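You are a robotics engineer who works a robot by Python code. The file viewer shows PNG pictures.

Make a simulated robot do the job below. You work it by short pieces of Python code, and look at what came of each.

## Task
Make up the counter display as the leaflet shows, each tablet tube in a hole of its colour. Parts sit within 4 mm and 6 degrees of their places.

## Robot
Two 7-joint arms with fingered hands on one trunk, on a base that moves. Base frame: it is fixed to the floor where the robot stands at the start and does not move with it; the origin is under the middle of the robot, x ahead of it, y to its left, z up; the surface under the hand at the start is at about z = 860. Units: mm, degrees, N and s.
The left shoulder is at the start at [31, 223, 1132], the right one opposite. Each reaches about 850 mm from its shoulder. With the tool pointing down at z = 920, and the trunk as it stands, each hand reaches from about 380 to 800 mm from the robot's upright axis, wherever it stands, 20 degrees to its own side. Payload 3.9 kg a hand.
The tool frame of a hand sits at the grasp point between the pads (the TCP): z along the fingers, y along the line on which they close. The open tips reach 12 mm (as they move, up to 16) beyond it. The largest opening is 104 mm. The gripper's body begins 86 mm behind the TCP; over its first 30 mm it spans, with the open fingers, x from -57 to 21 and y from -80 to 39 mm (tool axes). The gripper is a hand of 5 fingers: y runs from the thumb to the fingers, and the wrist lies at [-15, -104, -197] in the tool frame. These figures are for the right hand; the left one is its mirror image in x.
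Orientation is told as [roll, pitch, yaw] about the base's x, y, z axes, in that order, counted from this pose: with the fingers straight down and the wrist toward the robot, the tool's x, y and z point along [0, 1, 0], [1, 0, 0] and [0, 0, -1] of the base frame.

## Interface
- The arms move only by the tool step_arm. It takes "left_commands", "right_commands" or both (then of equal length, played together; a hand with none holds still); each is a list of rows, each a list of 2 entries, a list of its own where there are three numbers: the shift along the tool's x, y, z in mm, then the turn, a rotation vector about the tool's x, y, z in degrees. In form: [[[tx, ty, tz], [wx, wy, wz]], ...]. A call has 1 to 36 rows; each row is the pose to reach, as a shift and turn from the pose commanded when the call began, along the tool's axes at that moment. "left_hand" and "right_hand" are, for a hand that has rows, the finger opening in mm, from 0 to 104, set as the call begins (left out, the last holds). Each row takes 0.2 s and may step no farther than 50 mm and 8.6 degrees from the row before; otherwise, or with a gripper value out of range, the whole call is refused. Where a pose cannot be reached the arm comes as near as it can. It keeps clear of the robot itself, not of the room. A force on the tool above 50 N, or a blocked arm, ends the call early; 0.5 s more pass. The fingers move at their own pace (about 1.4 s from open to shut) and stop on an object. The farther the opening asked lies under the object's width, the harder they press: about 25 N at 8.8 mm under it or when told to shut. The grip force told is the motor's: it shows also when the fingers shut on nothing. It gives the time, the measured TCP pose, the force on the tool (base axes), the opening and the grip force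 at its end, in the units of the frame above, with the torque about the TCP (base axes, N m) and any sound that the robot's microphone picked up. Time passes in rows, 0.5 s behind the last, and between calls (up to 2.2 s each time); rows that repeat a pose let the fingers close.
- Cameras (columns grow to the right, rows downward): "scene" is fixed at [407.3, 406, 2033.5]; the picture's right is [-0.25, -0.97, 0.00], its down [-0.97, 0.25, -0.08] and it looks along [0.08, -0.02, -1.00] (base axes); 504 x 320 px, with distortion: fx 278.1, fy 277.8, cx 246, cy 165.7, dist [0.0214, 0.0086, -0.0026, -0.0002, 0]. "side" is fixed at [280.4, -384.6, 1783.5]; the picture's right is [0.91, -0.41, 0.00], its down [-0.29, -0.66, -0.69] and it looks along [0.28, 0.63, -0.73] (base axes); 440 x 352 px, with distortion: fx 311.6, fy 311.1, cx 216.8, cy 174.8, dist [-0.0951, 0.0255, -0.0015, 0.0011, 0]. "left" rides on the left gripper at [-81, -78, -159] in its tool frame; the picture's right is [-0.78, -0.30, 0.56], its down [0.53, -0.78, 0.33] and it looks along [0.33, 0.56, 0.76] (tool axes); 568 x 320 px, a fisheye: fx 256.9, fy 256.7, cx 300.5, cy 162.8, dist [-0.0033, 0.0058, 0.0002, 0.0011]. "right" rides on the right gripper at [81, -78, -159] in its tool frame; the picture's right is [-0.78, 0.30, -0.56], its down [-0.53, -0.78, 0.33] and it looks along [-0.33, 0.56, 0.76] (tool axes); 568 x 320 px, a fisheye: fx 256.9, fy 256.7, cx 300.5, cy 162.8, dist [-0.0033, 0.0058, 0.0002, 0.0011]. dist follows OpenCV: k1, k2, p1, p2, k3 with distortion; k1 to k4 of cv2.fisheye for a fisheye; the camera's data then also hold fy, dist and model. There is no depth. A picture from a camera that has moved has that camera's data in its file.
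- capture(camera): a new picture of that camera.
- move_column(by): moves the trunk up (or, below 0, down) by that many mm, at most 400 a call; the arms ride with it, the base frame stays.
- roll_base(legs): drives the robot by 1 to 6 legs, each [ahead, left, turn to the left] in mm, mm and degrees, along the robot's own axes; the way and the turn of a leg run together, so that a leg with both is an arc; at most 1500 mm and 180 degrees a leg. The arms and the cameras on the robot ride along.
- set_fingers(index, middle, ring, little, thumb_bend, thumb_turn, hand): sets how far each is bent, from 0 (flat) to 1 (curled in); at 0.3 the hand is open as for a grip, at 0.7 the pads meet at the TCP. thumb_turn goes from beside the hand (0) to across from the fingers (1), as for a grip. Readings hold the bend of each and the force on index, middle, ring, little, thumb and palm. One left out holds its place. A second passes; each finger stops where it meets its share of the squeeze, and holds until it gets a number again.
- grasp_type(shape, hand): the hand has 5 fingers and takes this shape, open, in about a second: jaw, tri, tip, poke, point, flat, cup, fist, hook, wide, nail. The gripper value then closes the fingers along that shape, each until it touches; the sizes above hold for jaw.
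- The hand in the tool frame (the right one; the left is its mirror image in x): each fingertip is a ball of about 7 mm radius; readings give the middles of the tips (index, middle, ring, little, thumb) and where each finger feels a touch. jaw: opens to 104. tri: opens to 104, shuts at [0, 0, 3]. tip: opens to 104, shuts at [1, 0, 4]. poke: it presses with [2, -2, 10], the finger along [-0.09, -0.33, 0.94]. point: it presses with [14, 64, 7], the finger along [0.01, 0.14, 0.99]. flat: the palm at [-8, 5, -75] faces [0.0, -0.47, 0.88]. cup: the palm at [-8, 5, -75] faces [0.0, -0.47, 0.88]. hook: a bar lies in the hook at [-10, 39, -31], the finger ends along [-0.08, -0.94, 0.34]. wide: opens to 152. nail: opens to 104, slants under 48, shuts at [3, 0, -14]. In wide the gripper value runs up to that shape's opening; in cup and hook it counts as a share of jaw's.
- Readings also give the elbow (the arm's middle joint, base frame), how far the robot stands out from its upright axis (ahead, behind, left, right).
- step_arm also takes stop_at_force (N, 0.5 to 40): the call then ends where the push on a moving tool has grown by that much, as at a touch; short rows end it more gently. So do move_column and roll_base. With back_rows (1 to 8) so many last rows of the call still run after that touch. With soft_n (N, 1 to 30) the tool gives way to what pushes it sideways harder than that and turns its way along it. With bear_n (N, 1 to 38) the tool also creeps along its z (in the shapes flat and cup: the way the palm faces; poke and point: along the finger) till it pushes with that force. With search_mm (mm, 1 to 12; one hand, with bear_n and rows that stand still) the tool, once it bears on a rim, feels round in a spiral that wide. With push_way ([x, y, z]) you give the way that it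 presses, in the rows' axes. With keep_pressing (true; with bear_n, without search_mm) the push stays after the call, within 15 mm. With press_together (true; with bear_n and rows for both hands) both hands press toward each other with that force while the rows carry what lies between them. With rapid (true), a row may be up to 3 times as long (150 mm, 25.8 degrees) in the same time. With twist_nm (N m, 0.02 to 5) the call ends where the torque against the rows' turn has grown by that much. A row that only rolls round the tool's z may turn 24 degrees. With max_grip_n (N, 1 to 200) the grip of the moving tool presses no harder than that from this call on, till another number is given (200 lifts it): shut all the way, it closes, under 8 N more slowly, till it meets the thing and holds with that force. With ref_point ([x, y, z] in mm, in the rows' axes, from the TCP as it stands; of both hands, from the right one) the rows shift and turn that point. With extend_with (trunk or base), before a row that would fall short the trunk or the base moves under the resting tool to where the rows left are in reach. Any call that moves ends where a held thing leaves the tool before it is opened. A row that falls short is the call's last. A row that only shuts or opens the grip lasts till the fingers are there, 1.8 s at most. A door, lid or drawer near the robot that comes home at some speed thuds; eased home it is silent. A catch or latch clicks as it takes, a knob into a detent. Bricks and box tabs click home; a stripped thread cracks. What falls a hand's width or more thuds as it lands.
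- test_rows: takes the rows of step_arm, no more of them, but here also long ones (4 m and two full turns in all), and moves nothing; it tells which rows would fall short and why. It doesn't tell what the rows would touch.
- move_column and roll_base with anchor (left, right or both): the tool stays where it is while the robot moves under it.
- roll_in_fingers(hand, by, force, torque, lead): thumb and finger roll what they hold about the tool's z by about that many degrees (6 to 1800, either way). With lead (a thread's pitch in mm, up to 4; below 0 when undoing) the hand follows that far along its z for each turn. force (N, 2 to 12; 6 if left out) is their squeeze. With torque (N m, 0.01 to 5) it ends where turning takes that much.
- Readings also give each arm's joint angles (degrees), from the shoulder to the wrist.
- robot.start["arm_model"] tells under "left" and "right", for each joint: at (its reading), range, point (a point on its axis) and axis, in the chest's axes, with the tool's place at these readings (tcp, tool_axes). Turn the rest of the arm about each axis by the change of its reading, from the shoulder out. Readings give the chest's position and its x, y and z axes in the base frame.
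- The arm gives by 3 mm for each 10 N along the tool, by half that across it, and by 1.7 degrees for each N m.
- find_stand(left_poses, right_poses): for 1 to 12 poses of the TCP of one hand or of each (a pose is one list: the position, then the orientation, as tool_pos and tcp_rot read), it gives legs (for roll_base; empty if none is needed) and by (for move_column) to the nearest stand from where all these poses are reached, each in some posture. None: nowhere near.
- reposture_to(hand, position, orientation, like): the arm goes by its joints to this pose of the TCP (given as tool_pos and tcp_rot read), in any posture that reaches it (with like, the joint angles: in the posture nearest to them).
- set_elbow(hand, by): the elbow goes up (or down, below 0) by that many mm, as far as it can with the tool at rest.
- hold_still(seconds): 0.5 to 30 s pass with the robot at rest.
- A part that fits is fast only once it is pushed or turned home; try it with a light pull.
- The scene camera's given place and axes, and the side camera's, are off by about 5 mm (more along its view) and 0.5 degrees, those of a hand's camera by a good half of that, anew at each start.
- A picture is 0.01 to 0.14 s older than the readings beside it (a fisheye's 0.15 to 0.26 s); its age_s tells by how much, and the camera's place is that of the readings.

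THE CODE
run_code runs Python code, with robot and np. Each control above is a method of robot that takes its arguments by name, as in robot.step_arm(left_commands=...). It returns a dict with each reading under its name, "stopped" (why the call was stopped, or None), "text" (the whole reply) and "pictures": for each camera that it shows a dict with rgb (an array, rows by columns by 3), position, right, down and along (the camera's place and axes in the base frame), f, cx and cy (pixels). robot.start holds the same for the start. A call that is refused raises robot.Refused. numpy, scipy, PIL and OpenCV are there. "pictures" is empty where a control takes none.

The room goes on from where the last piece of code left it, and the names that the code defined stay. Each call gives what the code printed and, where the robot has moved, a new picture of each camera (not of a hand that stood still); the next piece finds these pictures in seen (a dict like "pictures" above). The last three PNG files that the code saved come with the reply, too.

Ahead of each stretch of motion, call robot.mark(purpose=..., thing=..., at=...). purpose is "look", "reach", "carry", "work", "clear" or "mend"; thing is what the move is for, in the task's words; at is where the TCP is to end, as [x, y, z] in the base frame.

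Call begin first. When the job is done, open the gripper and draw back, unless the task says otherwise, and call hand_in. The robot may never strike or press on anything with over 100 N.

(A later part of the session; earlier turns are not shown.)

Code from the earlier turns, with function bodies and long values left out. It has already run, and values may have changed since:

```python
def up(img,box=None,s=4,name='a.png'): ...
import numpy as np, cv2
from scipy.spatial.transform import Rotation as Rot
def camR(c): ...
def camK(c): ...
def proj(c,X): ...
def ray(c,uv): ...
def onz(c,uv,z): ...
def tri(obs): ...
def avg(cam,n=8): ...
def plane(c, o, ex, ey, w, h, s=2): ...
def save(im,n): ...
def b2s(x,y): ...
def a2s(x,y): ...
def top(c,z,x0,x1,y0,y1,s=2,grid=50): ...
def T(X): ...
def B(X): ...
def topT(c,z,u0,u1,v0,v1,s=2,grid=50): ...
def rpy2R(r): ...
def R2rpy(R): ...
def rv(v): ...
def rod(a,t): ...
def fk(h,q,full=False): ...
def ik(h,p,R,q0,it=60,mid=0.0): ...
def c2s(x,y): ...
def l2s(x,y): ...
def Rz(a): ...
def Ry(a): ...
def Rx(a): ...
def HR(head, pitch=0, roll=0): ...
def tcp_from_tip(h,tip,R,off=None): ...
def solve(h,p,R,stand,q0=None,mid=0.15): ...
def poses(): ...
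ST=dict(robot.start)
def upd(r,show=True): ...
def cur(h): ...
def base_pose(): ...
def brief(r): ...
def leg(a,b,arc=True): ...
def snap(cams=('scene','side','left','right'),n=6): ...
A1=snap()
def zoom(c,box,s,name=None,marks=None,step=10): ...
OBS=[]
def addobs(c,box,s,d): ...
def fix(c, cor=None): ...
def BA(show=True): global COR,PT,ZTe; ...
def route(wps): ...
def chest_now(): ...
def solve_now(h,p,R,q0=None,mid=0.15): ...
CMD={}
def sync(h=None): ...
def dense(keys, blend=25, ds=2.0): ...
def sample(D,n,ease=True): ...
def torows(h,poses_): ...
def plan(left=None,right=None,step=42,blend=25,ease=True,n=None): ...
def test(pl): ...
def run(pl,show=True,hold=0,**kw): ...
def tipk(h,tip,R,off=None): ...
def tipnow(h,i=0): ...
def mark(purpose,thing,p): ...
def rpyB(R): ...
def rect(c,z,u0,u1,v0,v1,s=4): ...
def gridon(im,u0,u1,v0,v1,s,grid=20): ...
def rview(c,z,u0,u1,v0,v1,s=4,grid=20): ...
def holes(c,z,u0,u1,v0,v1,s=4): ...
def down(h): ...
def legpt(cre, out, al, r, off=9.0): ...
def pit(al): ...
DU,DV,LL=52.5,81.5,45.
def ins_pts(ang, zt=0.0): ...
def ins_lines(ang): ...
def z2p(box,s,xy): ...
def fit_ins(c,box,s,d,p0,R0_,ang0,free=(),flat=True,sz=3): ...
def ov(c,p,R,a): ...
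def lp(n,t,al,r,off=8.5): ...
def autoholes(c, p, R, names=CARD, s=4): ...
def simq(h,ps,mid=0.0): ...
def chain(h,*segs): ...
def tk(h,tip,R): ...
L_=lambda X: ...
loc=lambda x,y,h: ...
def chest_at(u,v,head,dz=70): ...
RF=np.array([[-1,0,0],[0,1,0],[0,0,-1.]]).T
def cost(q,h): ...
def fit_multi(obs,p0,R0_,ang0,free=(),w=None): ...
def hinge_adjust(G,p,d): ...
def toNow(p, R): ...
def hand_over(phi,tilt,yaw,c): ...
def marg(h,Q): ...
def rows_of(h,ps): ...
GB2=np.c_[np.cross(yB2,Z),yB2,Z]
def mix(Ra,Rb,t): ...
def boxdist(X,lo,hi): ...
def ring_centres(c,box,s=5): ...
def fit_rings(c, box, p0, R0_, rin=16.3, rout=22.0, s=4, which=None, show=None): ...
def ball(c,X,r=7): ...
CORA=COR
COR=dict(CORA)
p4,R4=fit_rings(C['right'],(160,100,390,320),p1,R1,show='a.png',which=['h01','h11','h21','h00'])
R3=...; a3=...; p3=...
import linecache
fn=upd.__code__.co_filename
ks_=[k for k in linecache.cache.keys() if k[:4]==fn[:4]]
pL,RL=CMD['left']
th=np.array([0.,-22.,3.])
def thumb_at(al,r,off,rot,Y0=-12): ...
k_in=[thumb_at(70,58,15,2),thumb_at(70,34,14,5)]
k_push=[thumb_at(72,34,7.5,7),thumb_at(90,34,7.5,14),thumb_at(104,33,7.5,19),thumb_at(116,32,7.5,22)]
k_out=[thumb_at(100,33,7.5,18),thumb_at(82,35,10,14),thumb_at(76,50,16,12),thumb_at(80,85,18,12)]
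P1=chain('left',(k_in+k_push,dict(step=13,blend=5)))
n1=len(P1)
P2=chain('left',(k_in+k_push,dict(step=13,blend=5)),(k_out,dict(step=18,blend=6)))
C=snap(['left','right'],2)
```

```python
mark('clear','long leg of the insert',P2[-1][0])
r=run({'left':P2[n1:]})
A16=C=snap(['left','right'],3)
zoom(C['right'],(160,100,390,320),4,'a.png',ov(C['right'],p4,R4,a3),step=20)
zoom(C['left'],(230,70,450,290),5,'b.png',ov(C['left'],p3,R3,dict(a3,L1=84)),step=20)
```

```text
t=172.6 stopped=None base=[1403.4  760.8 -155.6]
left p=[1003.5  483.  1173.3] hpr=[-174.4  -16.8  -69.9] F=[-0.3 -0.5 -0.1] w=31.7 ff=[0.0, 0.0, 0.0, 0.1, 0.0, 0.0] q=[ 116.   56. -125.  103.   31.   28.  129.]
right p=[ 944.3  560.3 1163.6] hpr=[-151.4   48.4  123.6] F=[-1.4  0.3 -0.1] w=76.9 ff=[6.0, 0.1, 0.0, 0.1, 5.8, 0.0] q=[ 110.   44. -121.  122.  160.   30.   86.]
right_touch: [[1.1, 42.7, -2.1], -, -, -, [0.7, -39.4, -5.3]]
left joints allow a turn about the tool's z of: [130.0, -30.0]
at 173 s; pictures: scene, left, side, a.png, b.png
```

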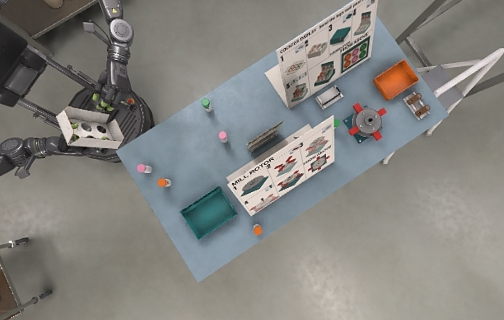

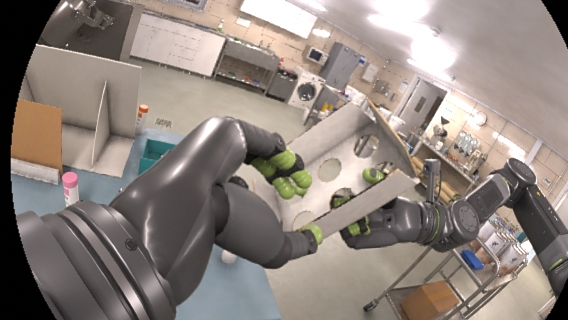

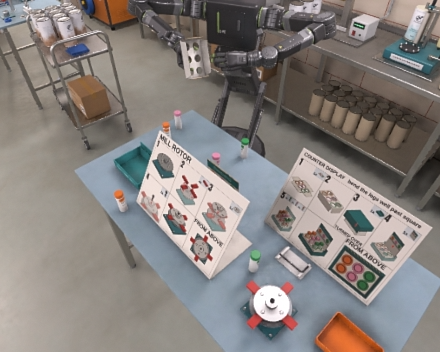

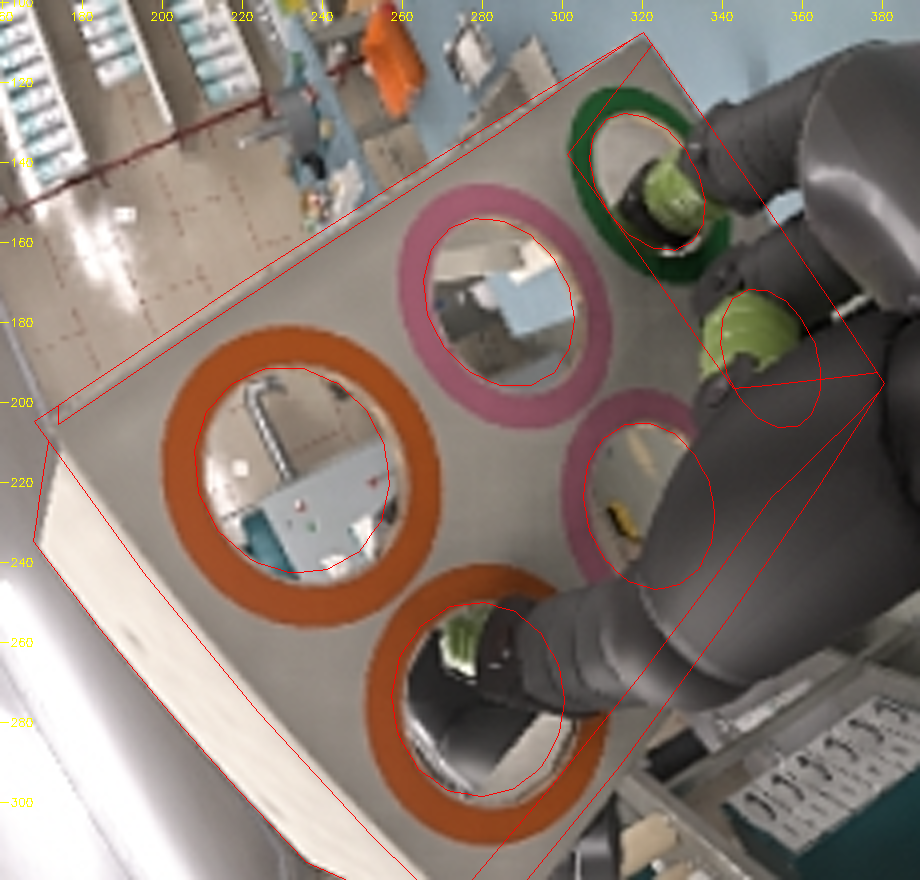

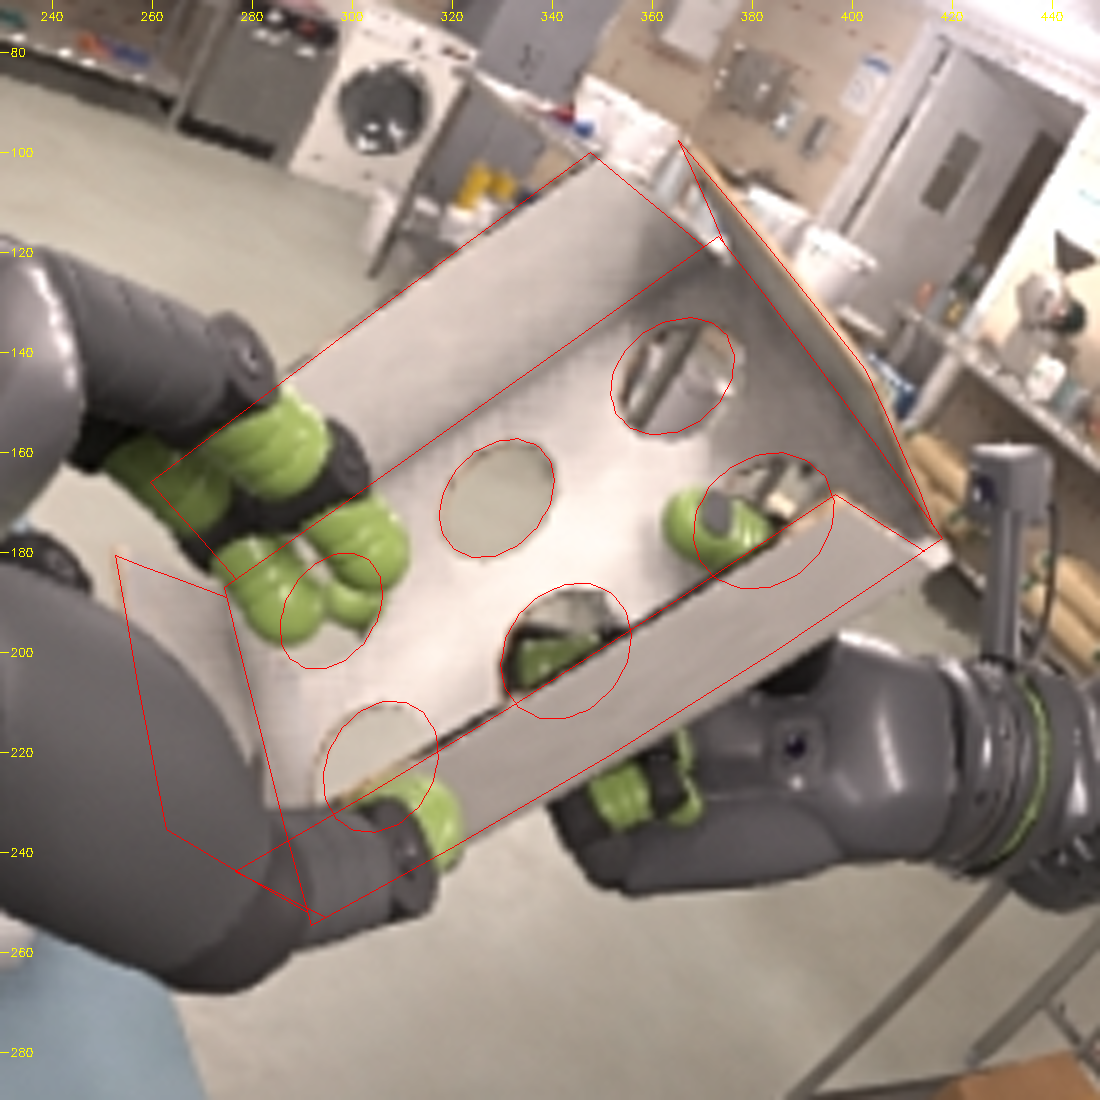

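```python
p4,R4=fit_rings(C['right'],(160,100,390,320),p4,R4,which=['h01','h11','h21','h00']);pR,RR_=cur('right')
pIn=(p4-pR)@RR_;RIn=RR_.T@R4;print(pIn,Rot.from_matrix(RIn@GB2).as_rotvec(degrees=True))
def rebase(p,R,frm,to=None):
    to=base_pose() if to is None else to
    Q=Rz(to[2]-frm[2]);return np.array([to[0],to[1],0])+Q@(np.array(p,float)-[frm[0],frm[1],0]),Q@R
SB1=(1235,450,195);SA=(790,905,255)
sync()
tl=rebase([735,105,1150],HR(180),SB1); tr=rebase([521.5,440,1090],RF@RIn.T,SA)
print(tl[0],tr[0])
pl=plan(left=[tl],right=[tr],step=40)
test(pl)
gl=rebase([656,77,1010],HR(180),SB1); gr=rebase([521.5,429,900+70],RF@RIn.T,SA)
test({'left':chain('left',([tl],dict(n=22)),([gl],dict(n=8))),'right':chain('right',([tr],dict(n=22)),([gr],dict(n=8)))})
print(simq('left',pl['left'],.1)[::3].round());print(simq('right',pl['right'],.1)[::3].round())
IPT=np.array(list(ins_pts(dict(a3,L1=84)).values()))
for (p,R),(p2_,R2_) in zip(pl['left'],pl['right']):
    X=p2_+(pIn+IPT@RIn.T)@R2_.T
    print(X[:,2].min().round(),boxdist((X-p)@R,np.array([-24,-45,-129]),np.array([58,45,10])).round(),end=' | ')
```

```text
rings p [ 942.3  567.2 1158.4] rout 23.13 median px 0.2606216711974248
[ 0.02  2.83 -8.46] [ 2.72  3.33 -0.65]
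[ 966.81  338.4  1150.  ] [ 873.71  672.68 1090.  ]
23 rows: left hand would fall short: row 14, 15, 16, 17, 18, 19, 20, 21, 22, 23 (row 14: joint 3, 7 at its end (1 is at the shoulder); short by 5.0 mm and 3.0 degrees; another posture of the arm reaches the last pose; with extend_with the robot looks for a place from which the rows are in reach)
left fingertips at the last pose, as now bent (base frame): [[781.0, 632.0, 1144.0], [790.0, 616.0, 1145.0], [823.0, 616.0, 1204.0], [829.0, 607.0, 1210.0], [825.0, 646.0, 1145.0]]
right fingertips at the last pose, as now bent (base frame): [[599.0, 876.0, 1088.0], [601.0, 928.0, 1148.0], [586.0, 932.0, 1156.0], [574.0, 935.0, 1163.0], [611.0, 965.0, 1085.0]]
30 rows: left hand would fall short: row 14, 15, 16, 17, 18, 19, 20, 21, 22, 23, 24, 25, 26, 27, 28, 29, 30 (row 14: joint 3, 7 at its end (1 is at the shoulder); short by 7.0 mm and 5.0 degrees; another posture of the arm reaches the last pose; with extend_with the robot looks for a place from which the rows are in reach)
left fingertips at the last pose, as now bent (base frame): [[725.0, 570.0, 1004.0], [733.0, 554.0, 1005.0], [767.0, 554.0, 1064.0], [773.0, 545.0, 1070.0], [769.0, 583.0, 1005.0]]
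right fingertips at the last pose, as now bent (base frame): [[593.0, 867.0, 968.0], [595.0, 919.0, 1028.0], [579.0, 923.0, 1036.0], [568.0, 926.0, 1043.0], [605.0, 956.0, 965.0]]
[[ 113.   58. -120.  103.   23.   27.  136.    0.    0.]
 [ 121.   56. -126.  101.    8.   26.  149.    0.    0.]
 [ 132.   51. -136.   99.    2.   26.  156.    0.    0.]
 [ 139.   46. -144.   97.   -5.   27.  162.    0.    0.]
 [ 139.   43. -145.   92.  -14.   30.  166.    4.    3.]
 [ 139.   39. -145.   87.  -20.   34.  166.    9.    8.]
 [ 138.   36. -145.   81.  -26.   39.  166.   14.   11.]
 [ 136.   32. -145.   75.  -32.   44.  166.   19.   14.]]
[[ 111.   43. -122.  121.  159.   28.   85.    0.    0.]
 [ 117.   46. -128.  116.  141.   13.   88.    0.    0.]
 [  95.   53.  -97.  109.   98.  -17.  101.    0.    0.]
 [  74.   50.  -63.  103.   95.  -45.   76.    0.    0.]
 [  72.   45.  -54.   99.   90.  -60.   58.    0.    0.]
 [  76.   44.  -56.   98.   86.  -68.   42.    0.    0.]
 [  81.   44.  -61.   99.   81.  -71.   29.    0.    0.]
 [  84.   44.  -66.  103.   75.  -72.   18.    0.    0.]]
1074.0 33.0 | 1068.0 51.0 | 1062.0 75.0 | 1056.0 90.0 | 1051.0 99.0 | 1048.0 101.0 | 1045.0 105.0 | 1044.0 111.0 | 1041.0 118.0 | 1037.0 126.0 | 1034.0 135.0 | 1031.0 145.0 | 1030.0 155.0 | 1030.0 163.0 | 1031.0 172.0 | 1032.0 182.0 | 1035.0 192.0 | 1038.0 204.0 | 1041.0 216.0 | 1045.0 223.0 | 1050.0 231.0 | 1053.0 237.0 | 1054.0 239.0 |
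at 173 s; pictures: scene, side
```

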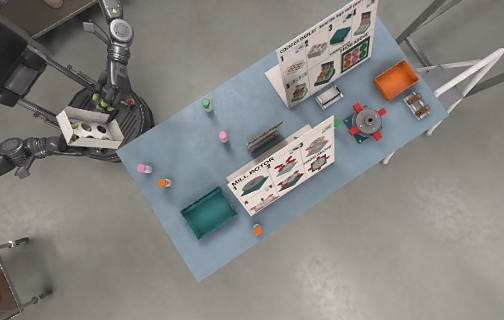

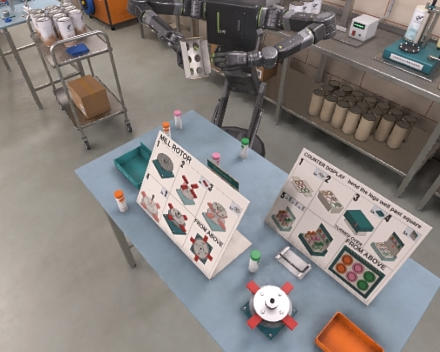

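```python
pl={'right':pl['right']}
mark('carry','insert',tr[0])
r=run(pl)
q,e,er,m,pts=solve_now('left',*tl,q0=[60,50,-50,90,60,-70,15]);print(q.round(),e,er,m)
cp,cr=chest_now();q0=np.array(ST['left_joint angles'])
for t in np.linspace(0,1,9):
    p,R,pts,_=fk('left',q0+(q-q0)*t,True);print((cp+cr@p).round(),(cp+cr@pts[3]).round())
C=snap(['right'],3)
pR,RR_=cur('right')
p4,R4=fit_rings(C['right'],(160,100,390,320),pR+RR_@pIn,RR_@RIn,which=['h01','h11','h21','h00'],show='a.png')
print((p4-pR)@RR_,Rot.from_matrix(RR_.T@R4@GB2).as_rotvec(degrees=True))
```

```text
t=177.6 stopped=None base=[1403.4  760.8 -155.6]
left p=[1003.6  483.4 1173.6] hpr=[-174.4  -16.8  -69.9] F=[0.3 0.3 0.4] w=31.7 ff=[0.0, 0.0, 0.0, 0.0, 0.0, 0.1] q=[ 116.   56. -125.  103.   31.   28.  129.]
right p=[ 874.2  673.7 1090. ] hpr=[-116.2   -2.4   -3.6] F=[ 0.5 -0.1  0.2] w=78.4 ff=[5.9, 0.0, 0.0, 0.0, 6.0, 0.1] q=[ 124.   43. -120.  103.   96.  -42.   20.]
right_touch: [[1.3, 42.9, -2.5], -, -, -, [0.5, -39.1, -3.8]]
right joints allow a turn about the tool's z of: [180.0, -160.0]
[ 90.  41. -61.  88.  70. -85.  27.] 0.007096573248031233 0.0013039659828650951 29.917523318975682
[1004.  486. 1173.] [1421.  242. 1278.]
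[ 952.  465. 1188.] [1408.  244. 1272.]
[ 912.  438. 1199.] [1394.  246. 1266.]
[ 887.  408. 1205.] [1382.  248. 1259.]
[ 876.  380. 1203.] [1370.  251. 1250.]
[ 881.  358. 1193.] [1358.  254. 1241.]
[ 898.  344. 1179.] [1348.  257. 1230.]
[ 928.  338. 1163.] [1338.  261. 1219.]
[ 967.  338. 1150.] [1330.  265. 1207.]
rings p [ 870.7  672.4 1097.5] rout 23.65 median px 0.23967477989774122
[-2.96  2.95 -7.19] [2.28 2.88 0.07]
at 178 s; pictures: scene, right, side, a.png
```

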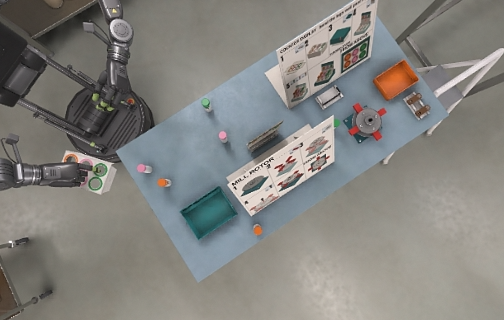

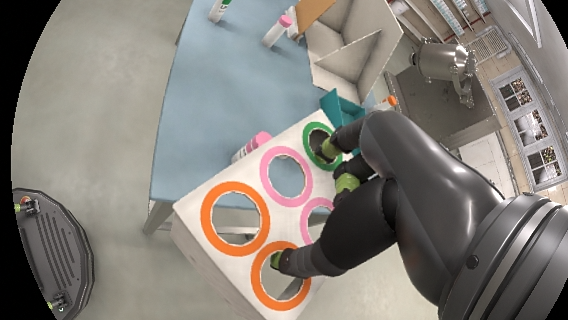

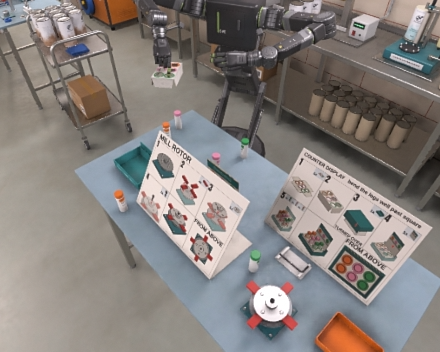

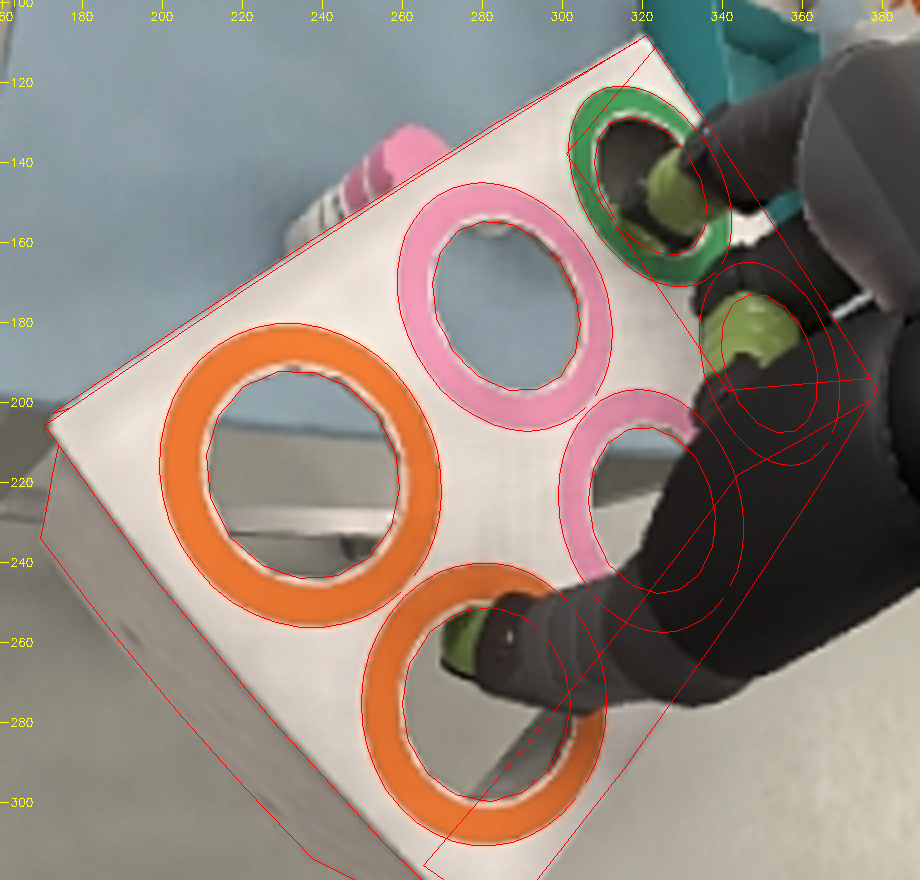

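```python
mark('reach','header',[656,77,1010])
r=upd(robot.reposture_to(hand='left',position=B(tl[0]).round(1).tolist(),orientation=rpyB(tl[1]),like=[70,48,-48,90,68,-78,20]))
sync()
L=route([SB1]);print(L)
cap=robot.capture(camera='right');print(cap.keys())
for nm in ['A2','A3','A4','A5','A6','A10','A11','A12','A13','A14','A15','A16']:
    for h in('left','right'):
        c=globals()[nm].get(h)
        if c and 'tool' in c:
            p,R=c['tool'];print(nm,h,(R.T@(np.array(c['position'])-p)).round(1),(camR(c)@R).round(3).ravel())
```

```text
t=181.4 stopped=None base=[1403.4  760.8 -155.6]
left p=[ 967.   338.1 1150.6] hpr=[-170.6    0.3    0. ] F=[-0.4 -0.3  0.5] w=31.7 ff=[0.0, 0.0, 0.0, 0.0, 0.0, 0.1] q=[ 84.  38. -51.  88.  64. -91.  24.]
right p=[ 874.   673.7 1090. ] hpr=[-116.6   -2.4   -3.5] F=[-0.6  0.2  0.2] w=78.3 ff=[5.9, 0.0, 0.0, 0.1, 5.9, 0.0] q=[ 124.   43. -120.  103.   96.  -42.   20.]
right_touch: [[0.6, 42.8, -1.3], -, -, -, [-0.2, -38.6, -3.8]]
[[263.7, 236.0, -9.5]]
dict_keys(['stopped', 'text', 'taken', 'pictures'])
A2 left [ -81.9  -78.8 -159.3] [-0.78 -0.3   0.56  0.53 -0.78  0.33  0.33  0.55  0.76]
A2 right [  80.9  -77.5 -160. ] [-0.78  0.3  -0.56 -0.54 -0.78  0.33 -0.34  0.56  0.76]
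A3 left [ -81.3  -77.9 -158.4] [-0.78 -0.3   0.56  0.54 -0.78  0.33  0.33  0.56  0.76]
A3 right [  82.4  -79.6 -159.3] [-0.78  0.29 -0.56 -0.54 -0.78  0.34 -0.33  0.56  0.76]
A4 left [ -80.1  -78.3 -159.5] [-0.78 -0.29  0.56  0.53 -0.78  0.33  0.34  0.56  0.76]
A4 right [  80.2  -78.1 -158.9] [-0.78  0.3  -0.56 -0.54 -0.78  0.33 -0.34  0.56  0.76]
A5 left [ -81.6  -79.6 -159.1] [-0.78 -0.29  0.56  0.53 -0.78  0.33  0.34  0.56  0.76]
A5 right [  80.4  -78.2 -160.7] [-0.78  0.3  -0.56 -0.54 -0.78  0.33 -0.33  0.56  0.76]
A6 left [ -82.7  -77.7 -158.2] [-0.78 -0.3   0.56  0.53 -0.78  0.33  0.33  0.56  0.76]
A6 right [  81.9  -77.1 -159.1] [-0.78  0.29 -0.56 -0.53 -0.78  0.33 -0.33  0.56  0.76]
A10 left [ -82.1  -79.  -159.7] [-0.78 -0.29  0.56  0.53 -0.78  0.33  0.34  0.56  0.76]
A10 right [  81.6  -79.1 -160.3] [-0.77  0.3  -0.56 -0.54 -0.78  0.33 -0.33  0.55  0.76]
A11 left [ -81.5  -77.8 -159. ] [-0.78 -0.29  0.56  0.54 -0.78  0.33  0.34  0.56  0.76]
A11 right [  81.1  -77.3 -159.4] [-0.77  0.3  -0.56 -0.54 -0.78  0.33 -0.33  0.56  0.76]
A12 left [ -81.4  -78.1 -158.8] [-0.78 -0.29  0.56  0.54 -0.78  0.33  0.34  0.56  0.76]
A12 right [  81.2  -77.3 -159.5] [-0.77  0.3  -0.56 -0.54 -0.78  0.33 -0.33  0.56  0.76]
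A13 left [ -80.6  -78.9 -157.6] [-0.78 -0.29  0.56  0.53 -0.78  0.33  0.33  0.56  0.76]
A13 right [  79.   -79.4 -159.5] [-0.78  0.29 -0.56 -0.53 -0.78  0.34 -0.33  0.56  0.76]
A14 left [ -80.5  -78.9 -157.7] [-0.78 -0.29  0.56  0.53 -0.78  0.33  0.33  0.56  0.76]
A14 right [  81.1  -78.9 -159.2] [-0.78  0.29 -0.56 -0.53 -0.78  0.34 -0.33  0.56  0.76]
A15 left [ -81.3  -78.6 -158.7] [-0.78 -0.3   0.56  0.53 -0.78  0.33  0.34  0.55  0.76]
A15 right [  81.8  -77.3 -159.4] [-0.78  0.3  -0.56 -0.54 -0.78  0.33 -0.33  0.56  0.76]
A16 left [ -81.7  -78.9 -159.5] [-0.78 -0.29  0.56  0.53 -0.78  0.33  0.34  0.56  0.76]
A16 right [  80.9  -78.9 -159.6] [-0.78  0.3  -0.56 -0.54 -0.78  0.33 -0.33  0.56  0.76]
at 181 s; pictures: scene, left, side
```

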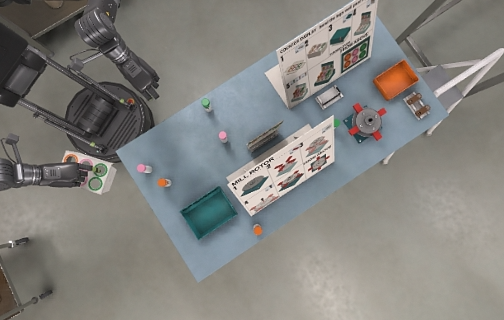

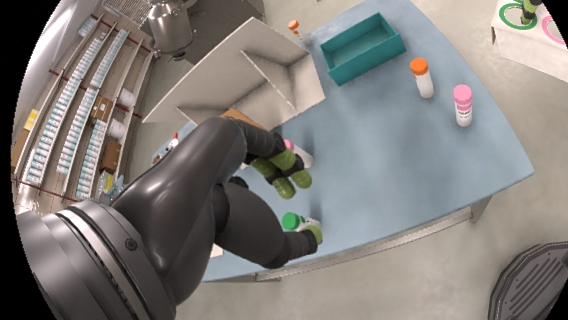

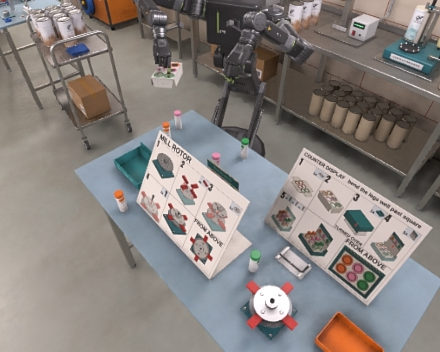

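```python
MOUNT={}
for h in('left','right'):
    cs=[globals()[nm][h] for nm in ['A2','A3','A4','A5','A6','A10','A11','A12','A13','A14','A15','A16'] if h in globals()[nm]]
    M=np.mean([camR(c)@c['tool'][1] for c in cs],0);u_,s_,v_=np.linalg.svd(M)
    MOUNT[h]=(np.mean([c['tool'][1].T@(np.array(c['position'])-c['tool'][0]) for c in cs],0),u_@v_)
def tied(c):
    o=dict(c);p,R=c['tool'];m=MOUNT[c['name']];o['position']=p+R@m[0];o['right'],o['down'],o['along']=m[1]@R.T;return o
SB1=(1245,450,195)
mark('reach','header',[656,77,1010])
r=upd(robot.roll_base(legs=route([SB1])));sync()
A17=C=snap(['scene','side','left','right'],4)
up(C['left'],None,2,'a.png');up(C['right'],None,2,'b.png')
save(np.hstack([zoom(C['scene'],(160,80,320,250),4),zoom(C['side'],(150,80,310,250),4)]),'c.png')
```

```text
t=183.9 stopped=None base=[1241.4  448.  -164.6]
left p=[ 747.7   97.7 1153.6] hpr=[-179.9    0.2    0.1] F=[-0.4  0.7 -0.3] w=31.7 ff=[0.0, 0.0, 0.1, 0.0, 0.0, 0.0] q=[ 84.  38. -51.  88.  64. -91.  24.]
right p=[ 708.2  443.1 1090.3] hpr=[-125.5   -2.6   -3.5] F=[ 0.1  0.2 -0.3] w=78.3 ff=[5.9, 0.1, 0.0, 0.1, 5.9, 0.0] q=[ 124.   43. -120.  103.   96.  -42.   20.]
right_touch: [[1.5, 44.3, -2.0], -, -, -, [0.1, -38.9, -4.0]]
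at 184 s; pictures: scene, right, left, side, a.png, b.png, c.png
```

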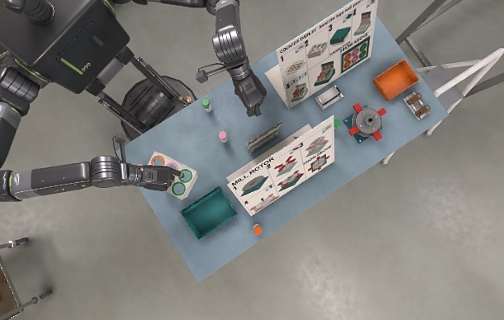

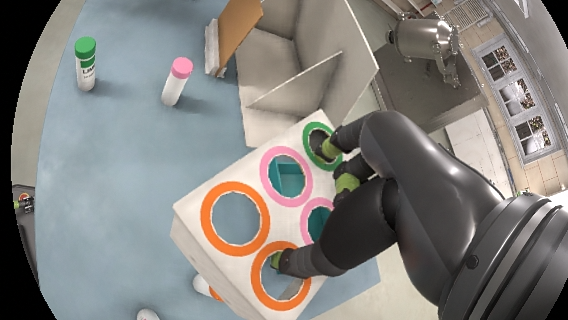

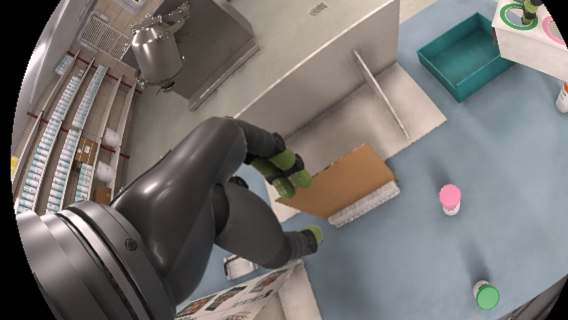

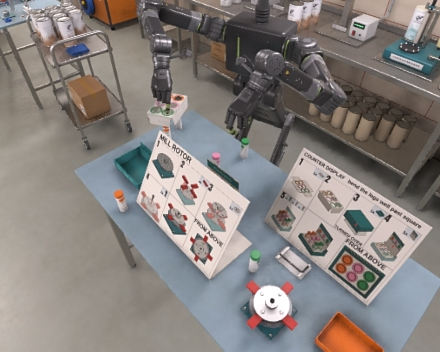

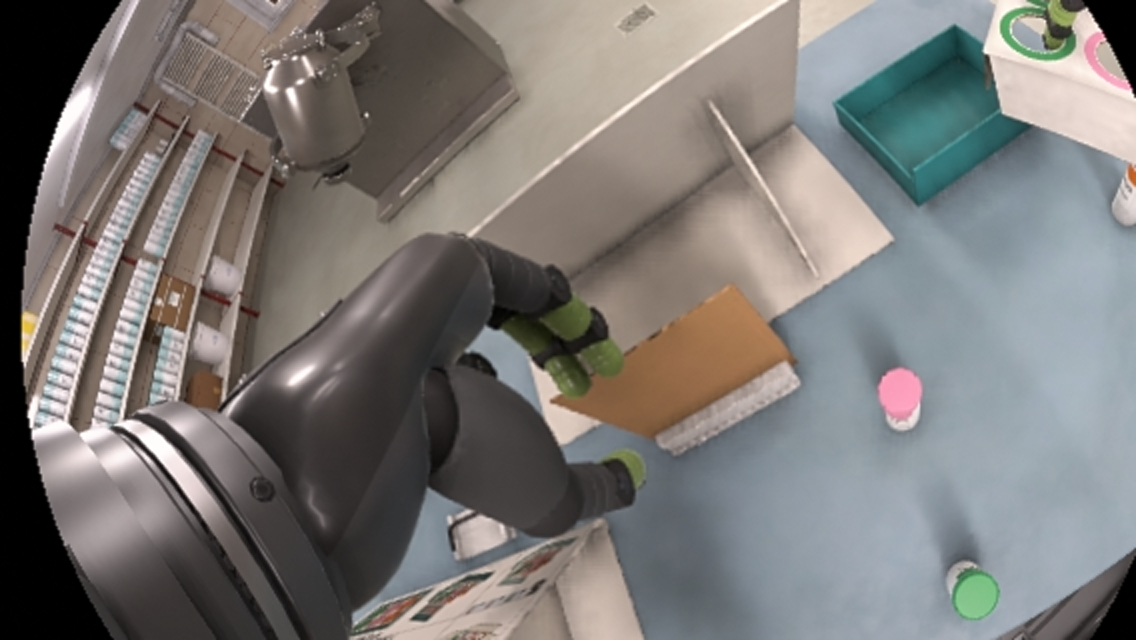

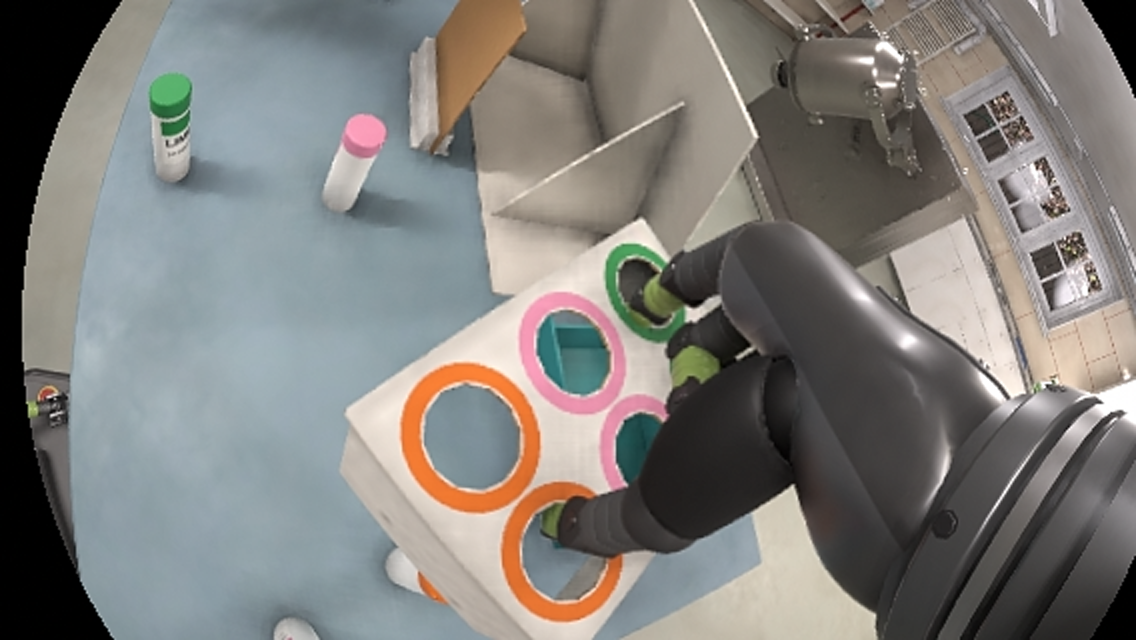

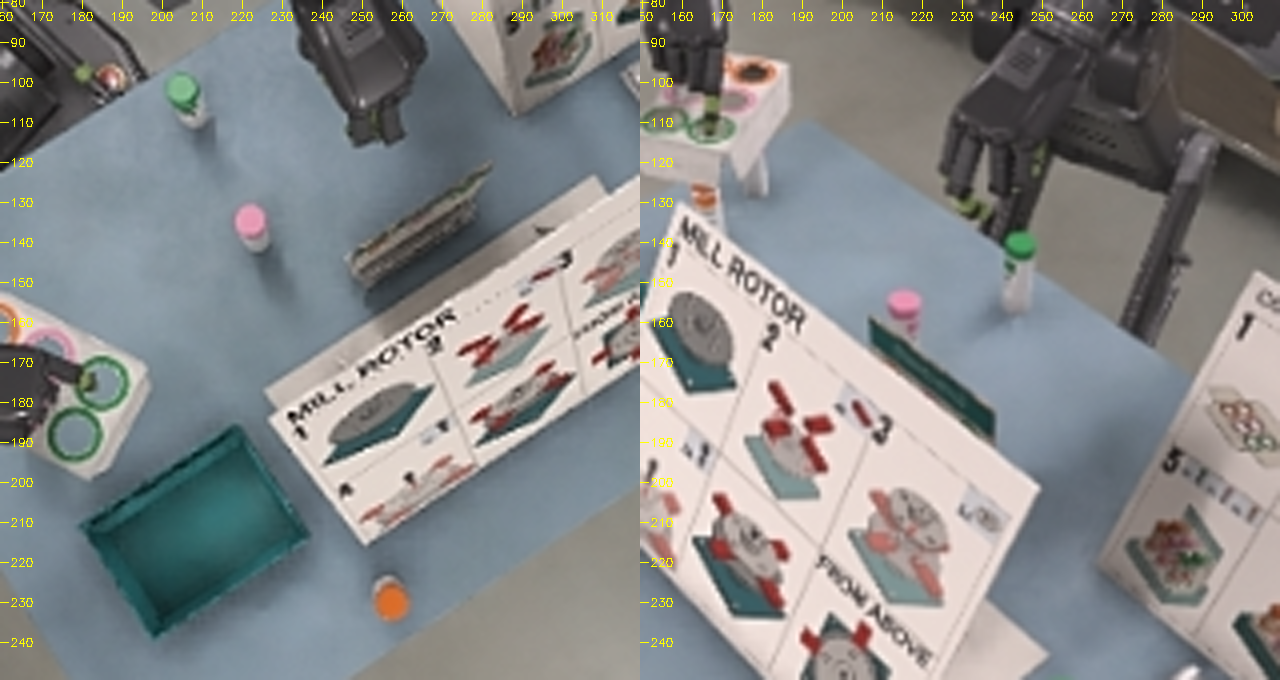

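```python
HT=np.array([[657,153.5,1030],[655,-.5,1031.]])
zoom(C['left'],(260,130,420,240),7,'a.png',[proj(fix(C['left']),HT[:1]),proj(fix(C['left']),HT[1:])])
zoom(C['right'],(190,0,290,90),10,'b.png',[proj(fix(C['right']),HT[:1])])
zoom(C['left'],(405,0,535,110),9,'c.png')
print({k:v.round(1).tolist() for k,v in PT.items()})
print(COR)
```

```text
{'FL': [962.8, 621.6, 859.5], 'L1m': [908.0, 290.0, 860.8], 'L1p': [903.0, 425.0, 861.1], 'L2m': [712.9, 283.4, 861.2], 'L2p': [708.6, 418.1, 861.4], 'NL': [313.1, 628.8, 859.9], 'S1m': [764.2, 478.6, 861.2], 'S1p': [843.1, 481.3, 861.3], 'S2m': [772.8, 228.3, 862.5], 'S2p': [851.7, 230.2, 861.2], 'cBL': [705.6, -92.2, 862.0], 'cBR': [696.4, -511.4, 861.2], 'cTL': [855.1, -93.6, 1123.4], 'green1': [899.9, 194.9, 949.8], 'green2': [541.6, -188.0, 951.2], 'h00': [830.6, 407.0, 861.4], 'h01': [782.5, 405.5, 861.6], 'h10': [832.4, 354.8, 861.4], 'h11': [784.1, 353.2, 861.3], 'h20': [834.3, 302.8, 861.5], 'h21': [785.7, 301.0, 861.3], 'hdrL': [656.9, 153.5, 1030.2], 'hdrR': [655.3, -0.5, 1031.4], 'mBL': [416.2, 296.8, 865.6], 'mTL': [568.0, 295.7, 1125.7], 'mTR': [565.1, -125.5, 1125.0], 'mbase': [610.7, 295.2, 861.6], 'orange1': [726.3, 510.8, 950.4], 'orange2': [365.7, 301.1, 949.6], 'pink1': [817.3, 547.1, 951.1], 'pink2': [750.7, 211.5, 950.1], 'tBL': [595.8, 523.5, 917.1], 'tBLb': [595.7, 524.7, 860.1], 'tBR': [594.1, 337.6, 918.5], 'tBRb': [596.1, 337.9, 860.2], 'tFL': [459.6, 524.4, 898.6], 'tFLb': [457.5, 524.4, 860.2], 'tFR': [457.6, 334.1, 892.3], 'tiBR': [577.3, 345.5, 860.2]}
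{'scene': array([-1.51, -1.15, -1.49, -0.03,  0.02, -0.25]), 'side': array([ 1.6 , -6.41,  0.89,  0.05,  0.22, -0.24]), 'left': array([ 1.81,  2.76, -3.64,  0.  , -0.11,  0.06]), 'right': array([-0.13,  1.58, -0.56, -0.04,  0.1 ,  0.01])}
at 184 s; pictures: a.png, b.png, c.png
```

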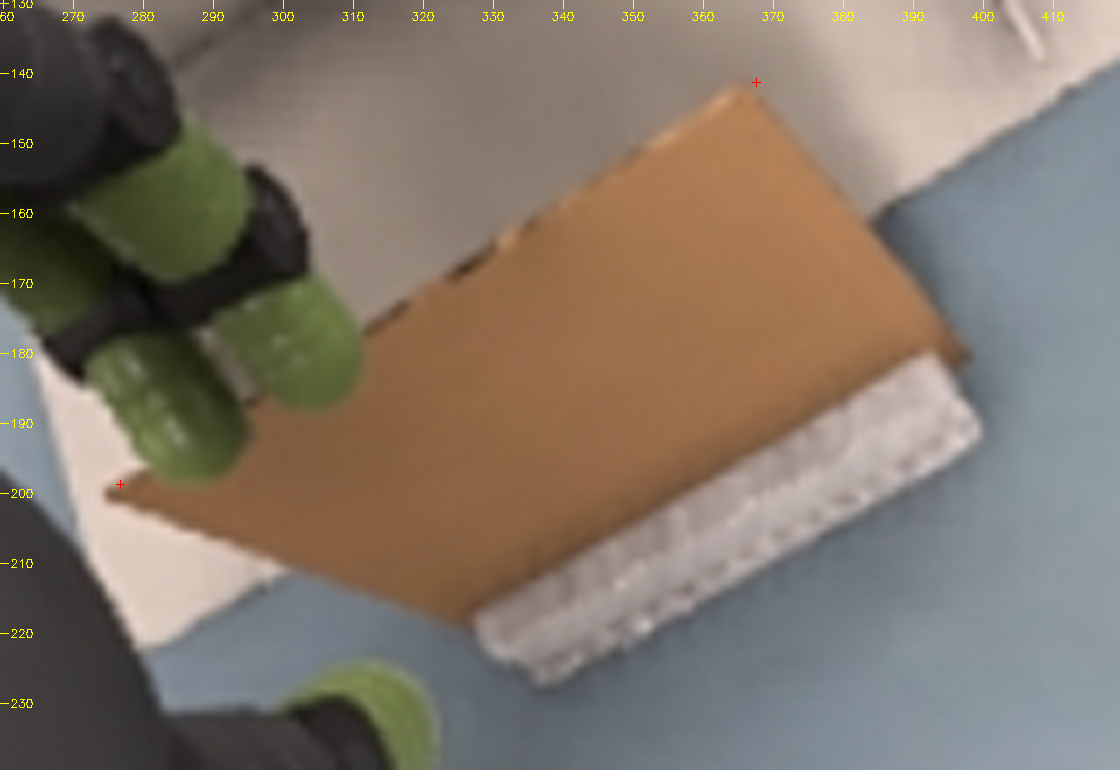

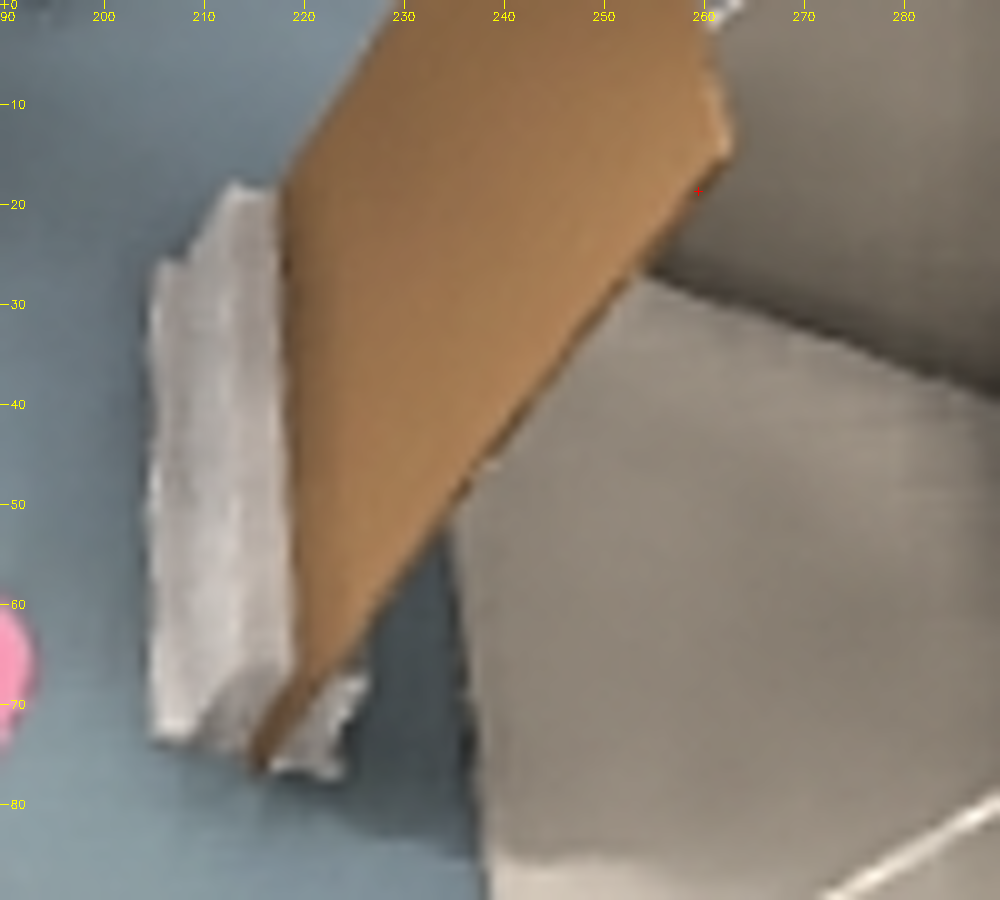

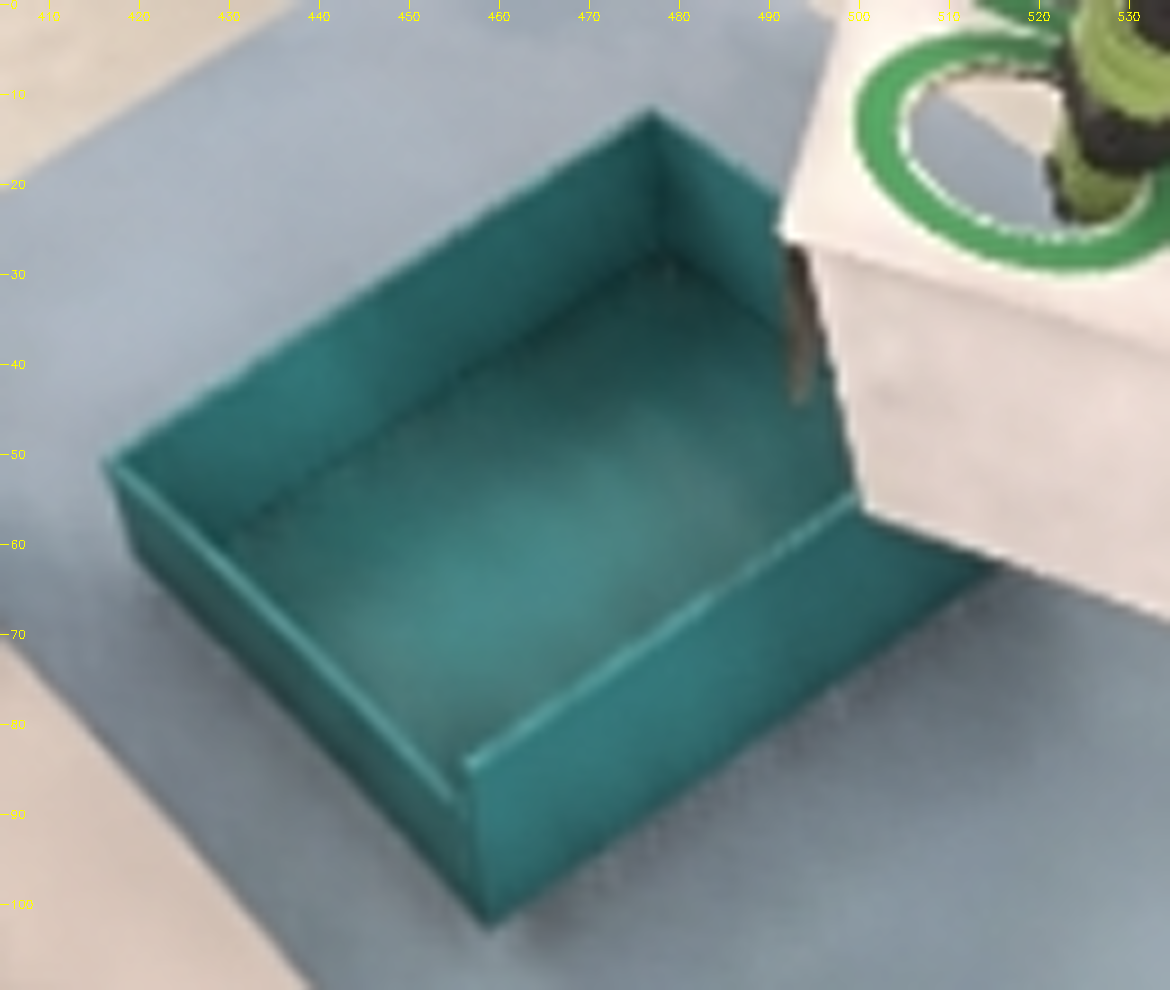

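```python
COR=dict(CORA)
def mk(c,names): return [proj(fix(c),PT[n][None]) for n in names]
zoom(C['left'],(385,100,515,320),5,'a.png',mk(C['left'],['green1','pink2','mbase']))
zoom(C['right'],(60,0,390,160),4,'b.png',mk(C['right'],['green1','pink2','mbase','mTL','hdrL']))
print([(o[0]['name'],o[1]) for o in OBS if o[1][0]=='t'])
zoom(A1['left'],(430,55,510,125),14,'c.png',mk(A1['left'],[n for n in PT if n[0]=='t']))
```

```text
[('right', 'tBL'), ('right', 'tBR'), ('right', 'tFR'), ('right', 'tFL'), ('right', 'tFLb'), ('right', 'tiBR'), ('left', 'tBL'), ('left', 'tBR'), ('left', 'tFR'), ('left', 'tFL'), ('left', 'tFLb'), ('left', 'tiBR'), ('scene', 'tBL'), ('scene', 'tBR'), ('scene', 'tFR'), ('scene', 'tFL'), ('side', 'tBL'), ('side', 'tFL'), ('left', 'tBL'), ('left', 'tFR'), ('right', 'tBL'), ('right', 'tBR'), ('right', 'tFR'), ('right', 'tFL'), ('right', 'tBLb'), ('right', 'tBRb'), ('left', 'tBRb'), ('left', 'tBLb')]
at 184 s; pictures: a.png, b.png, c.png
```

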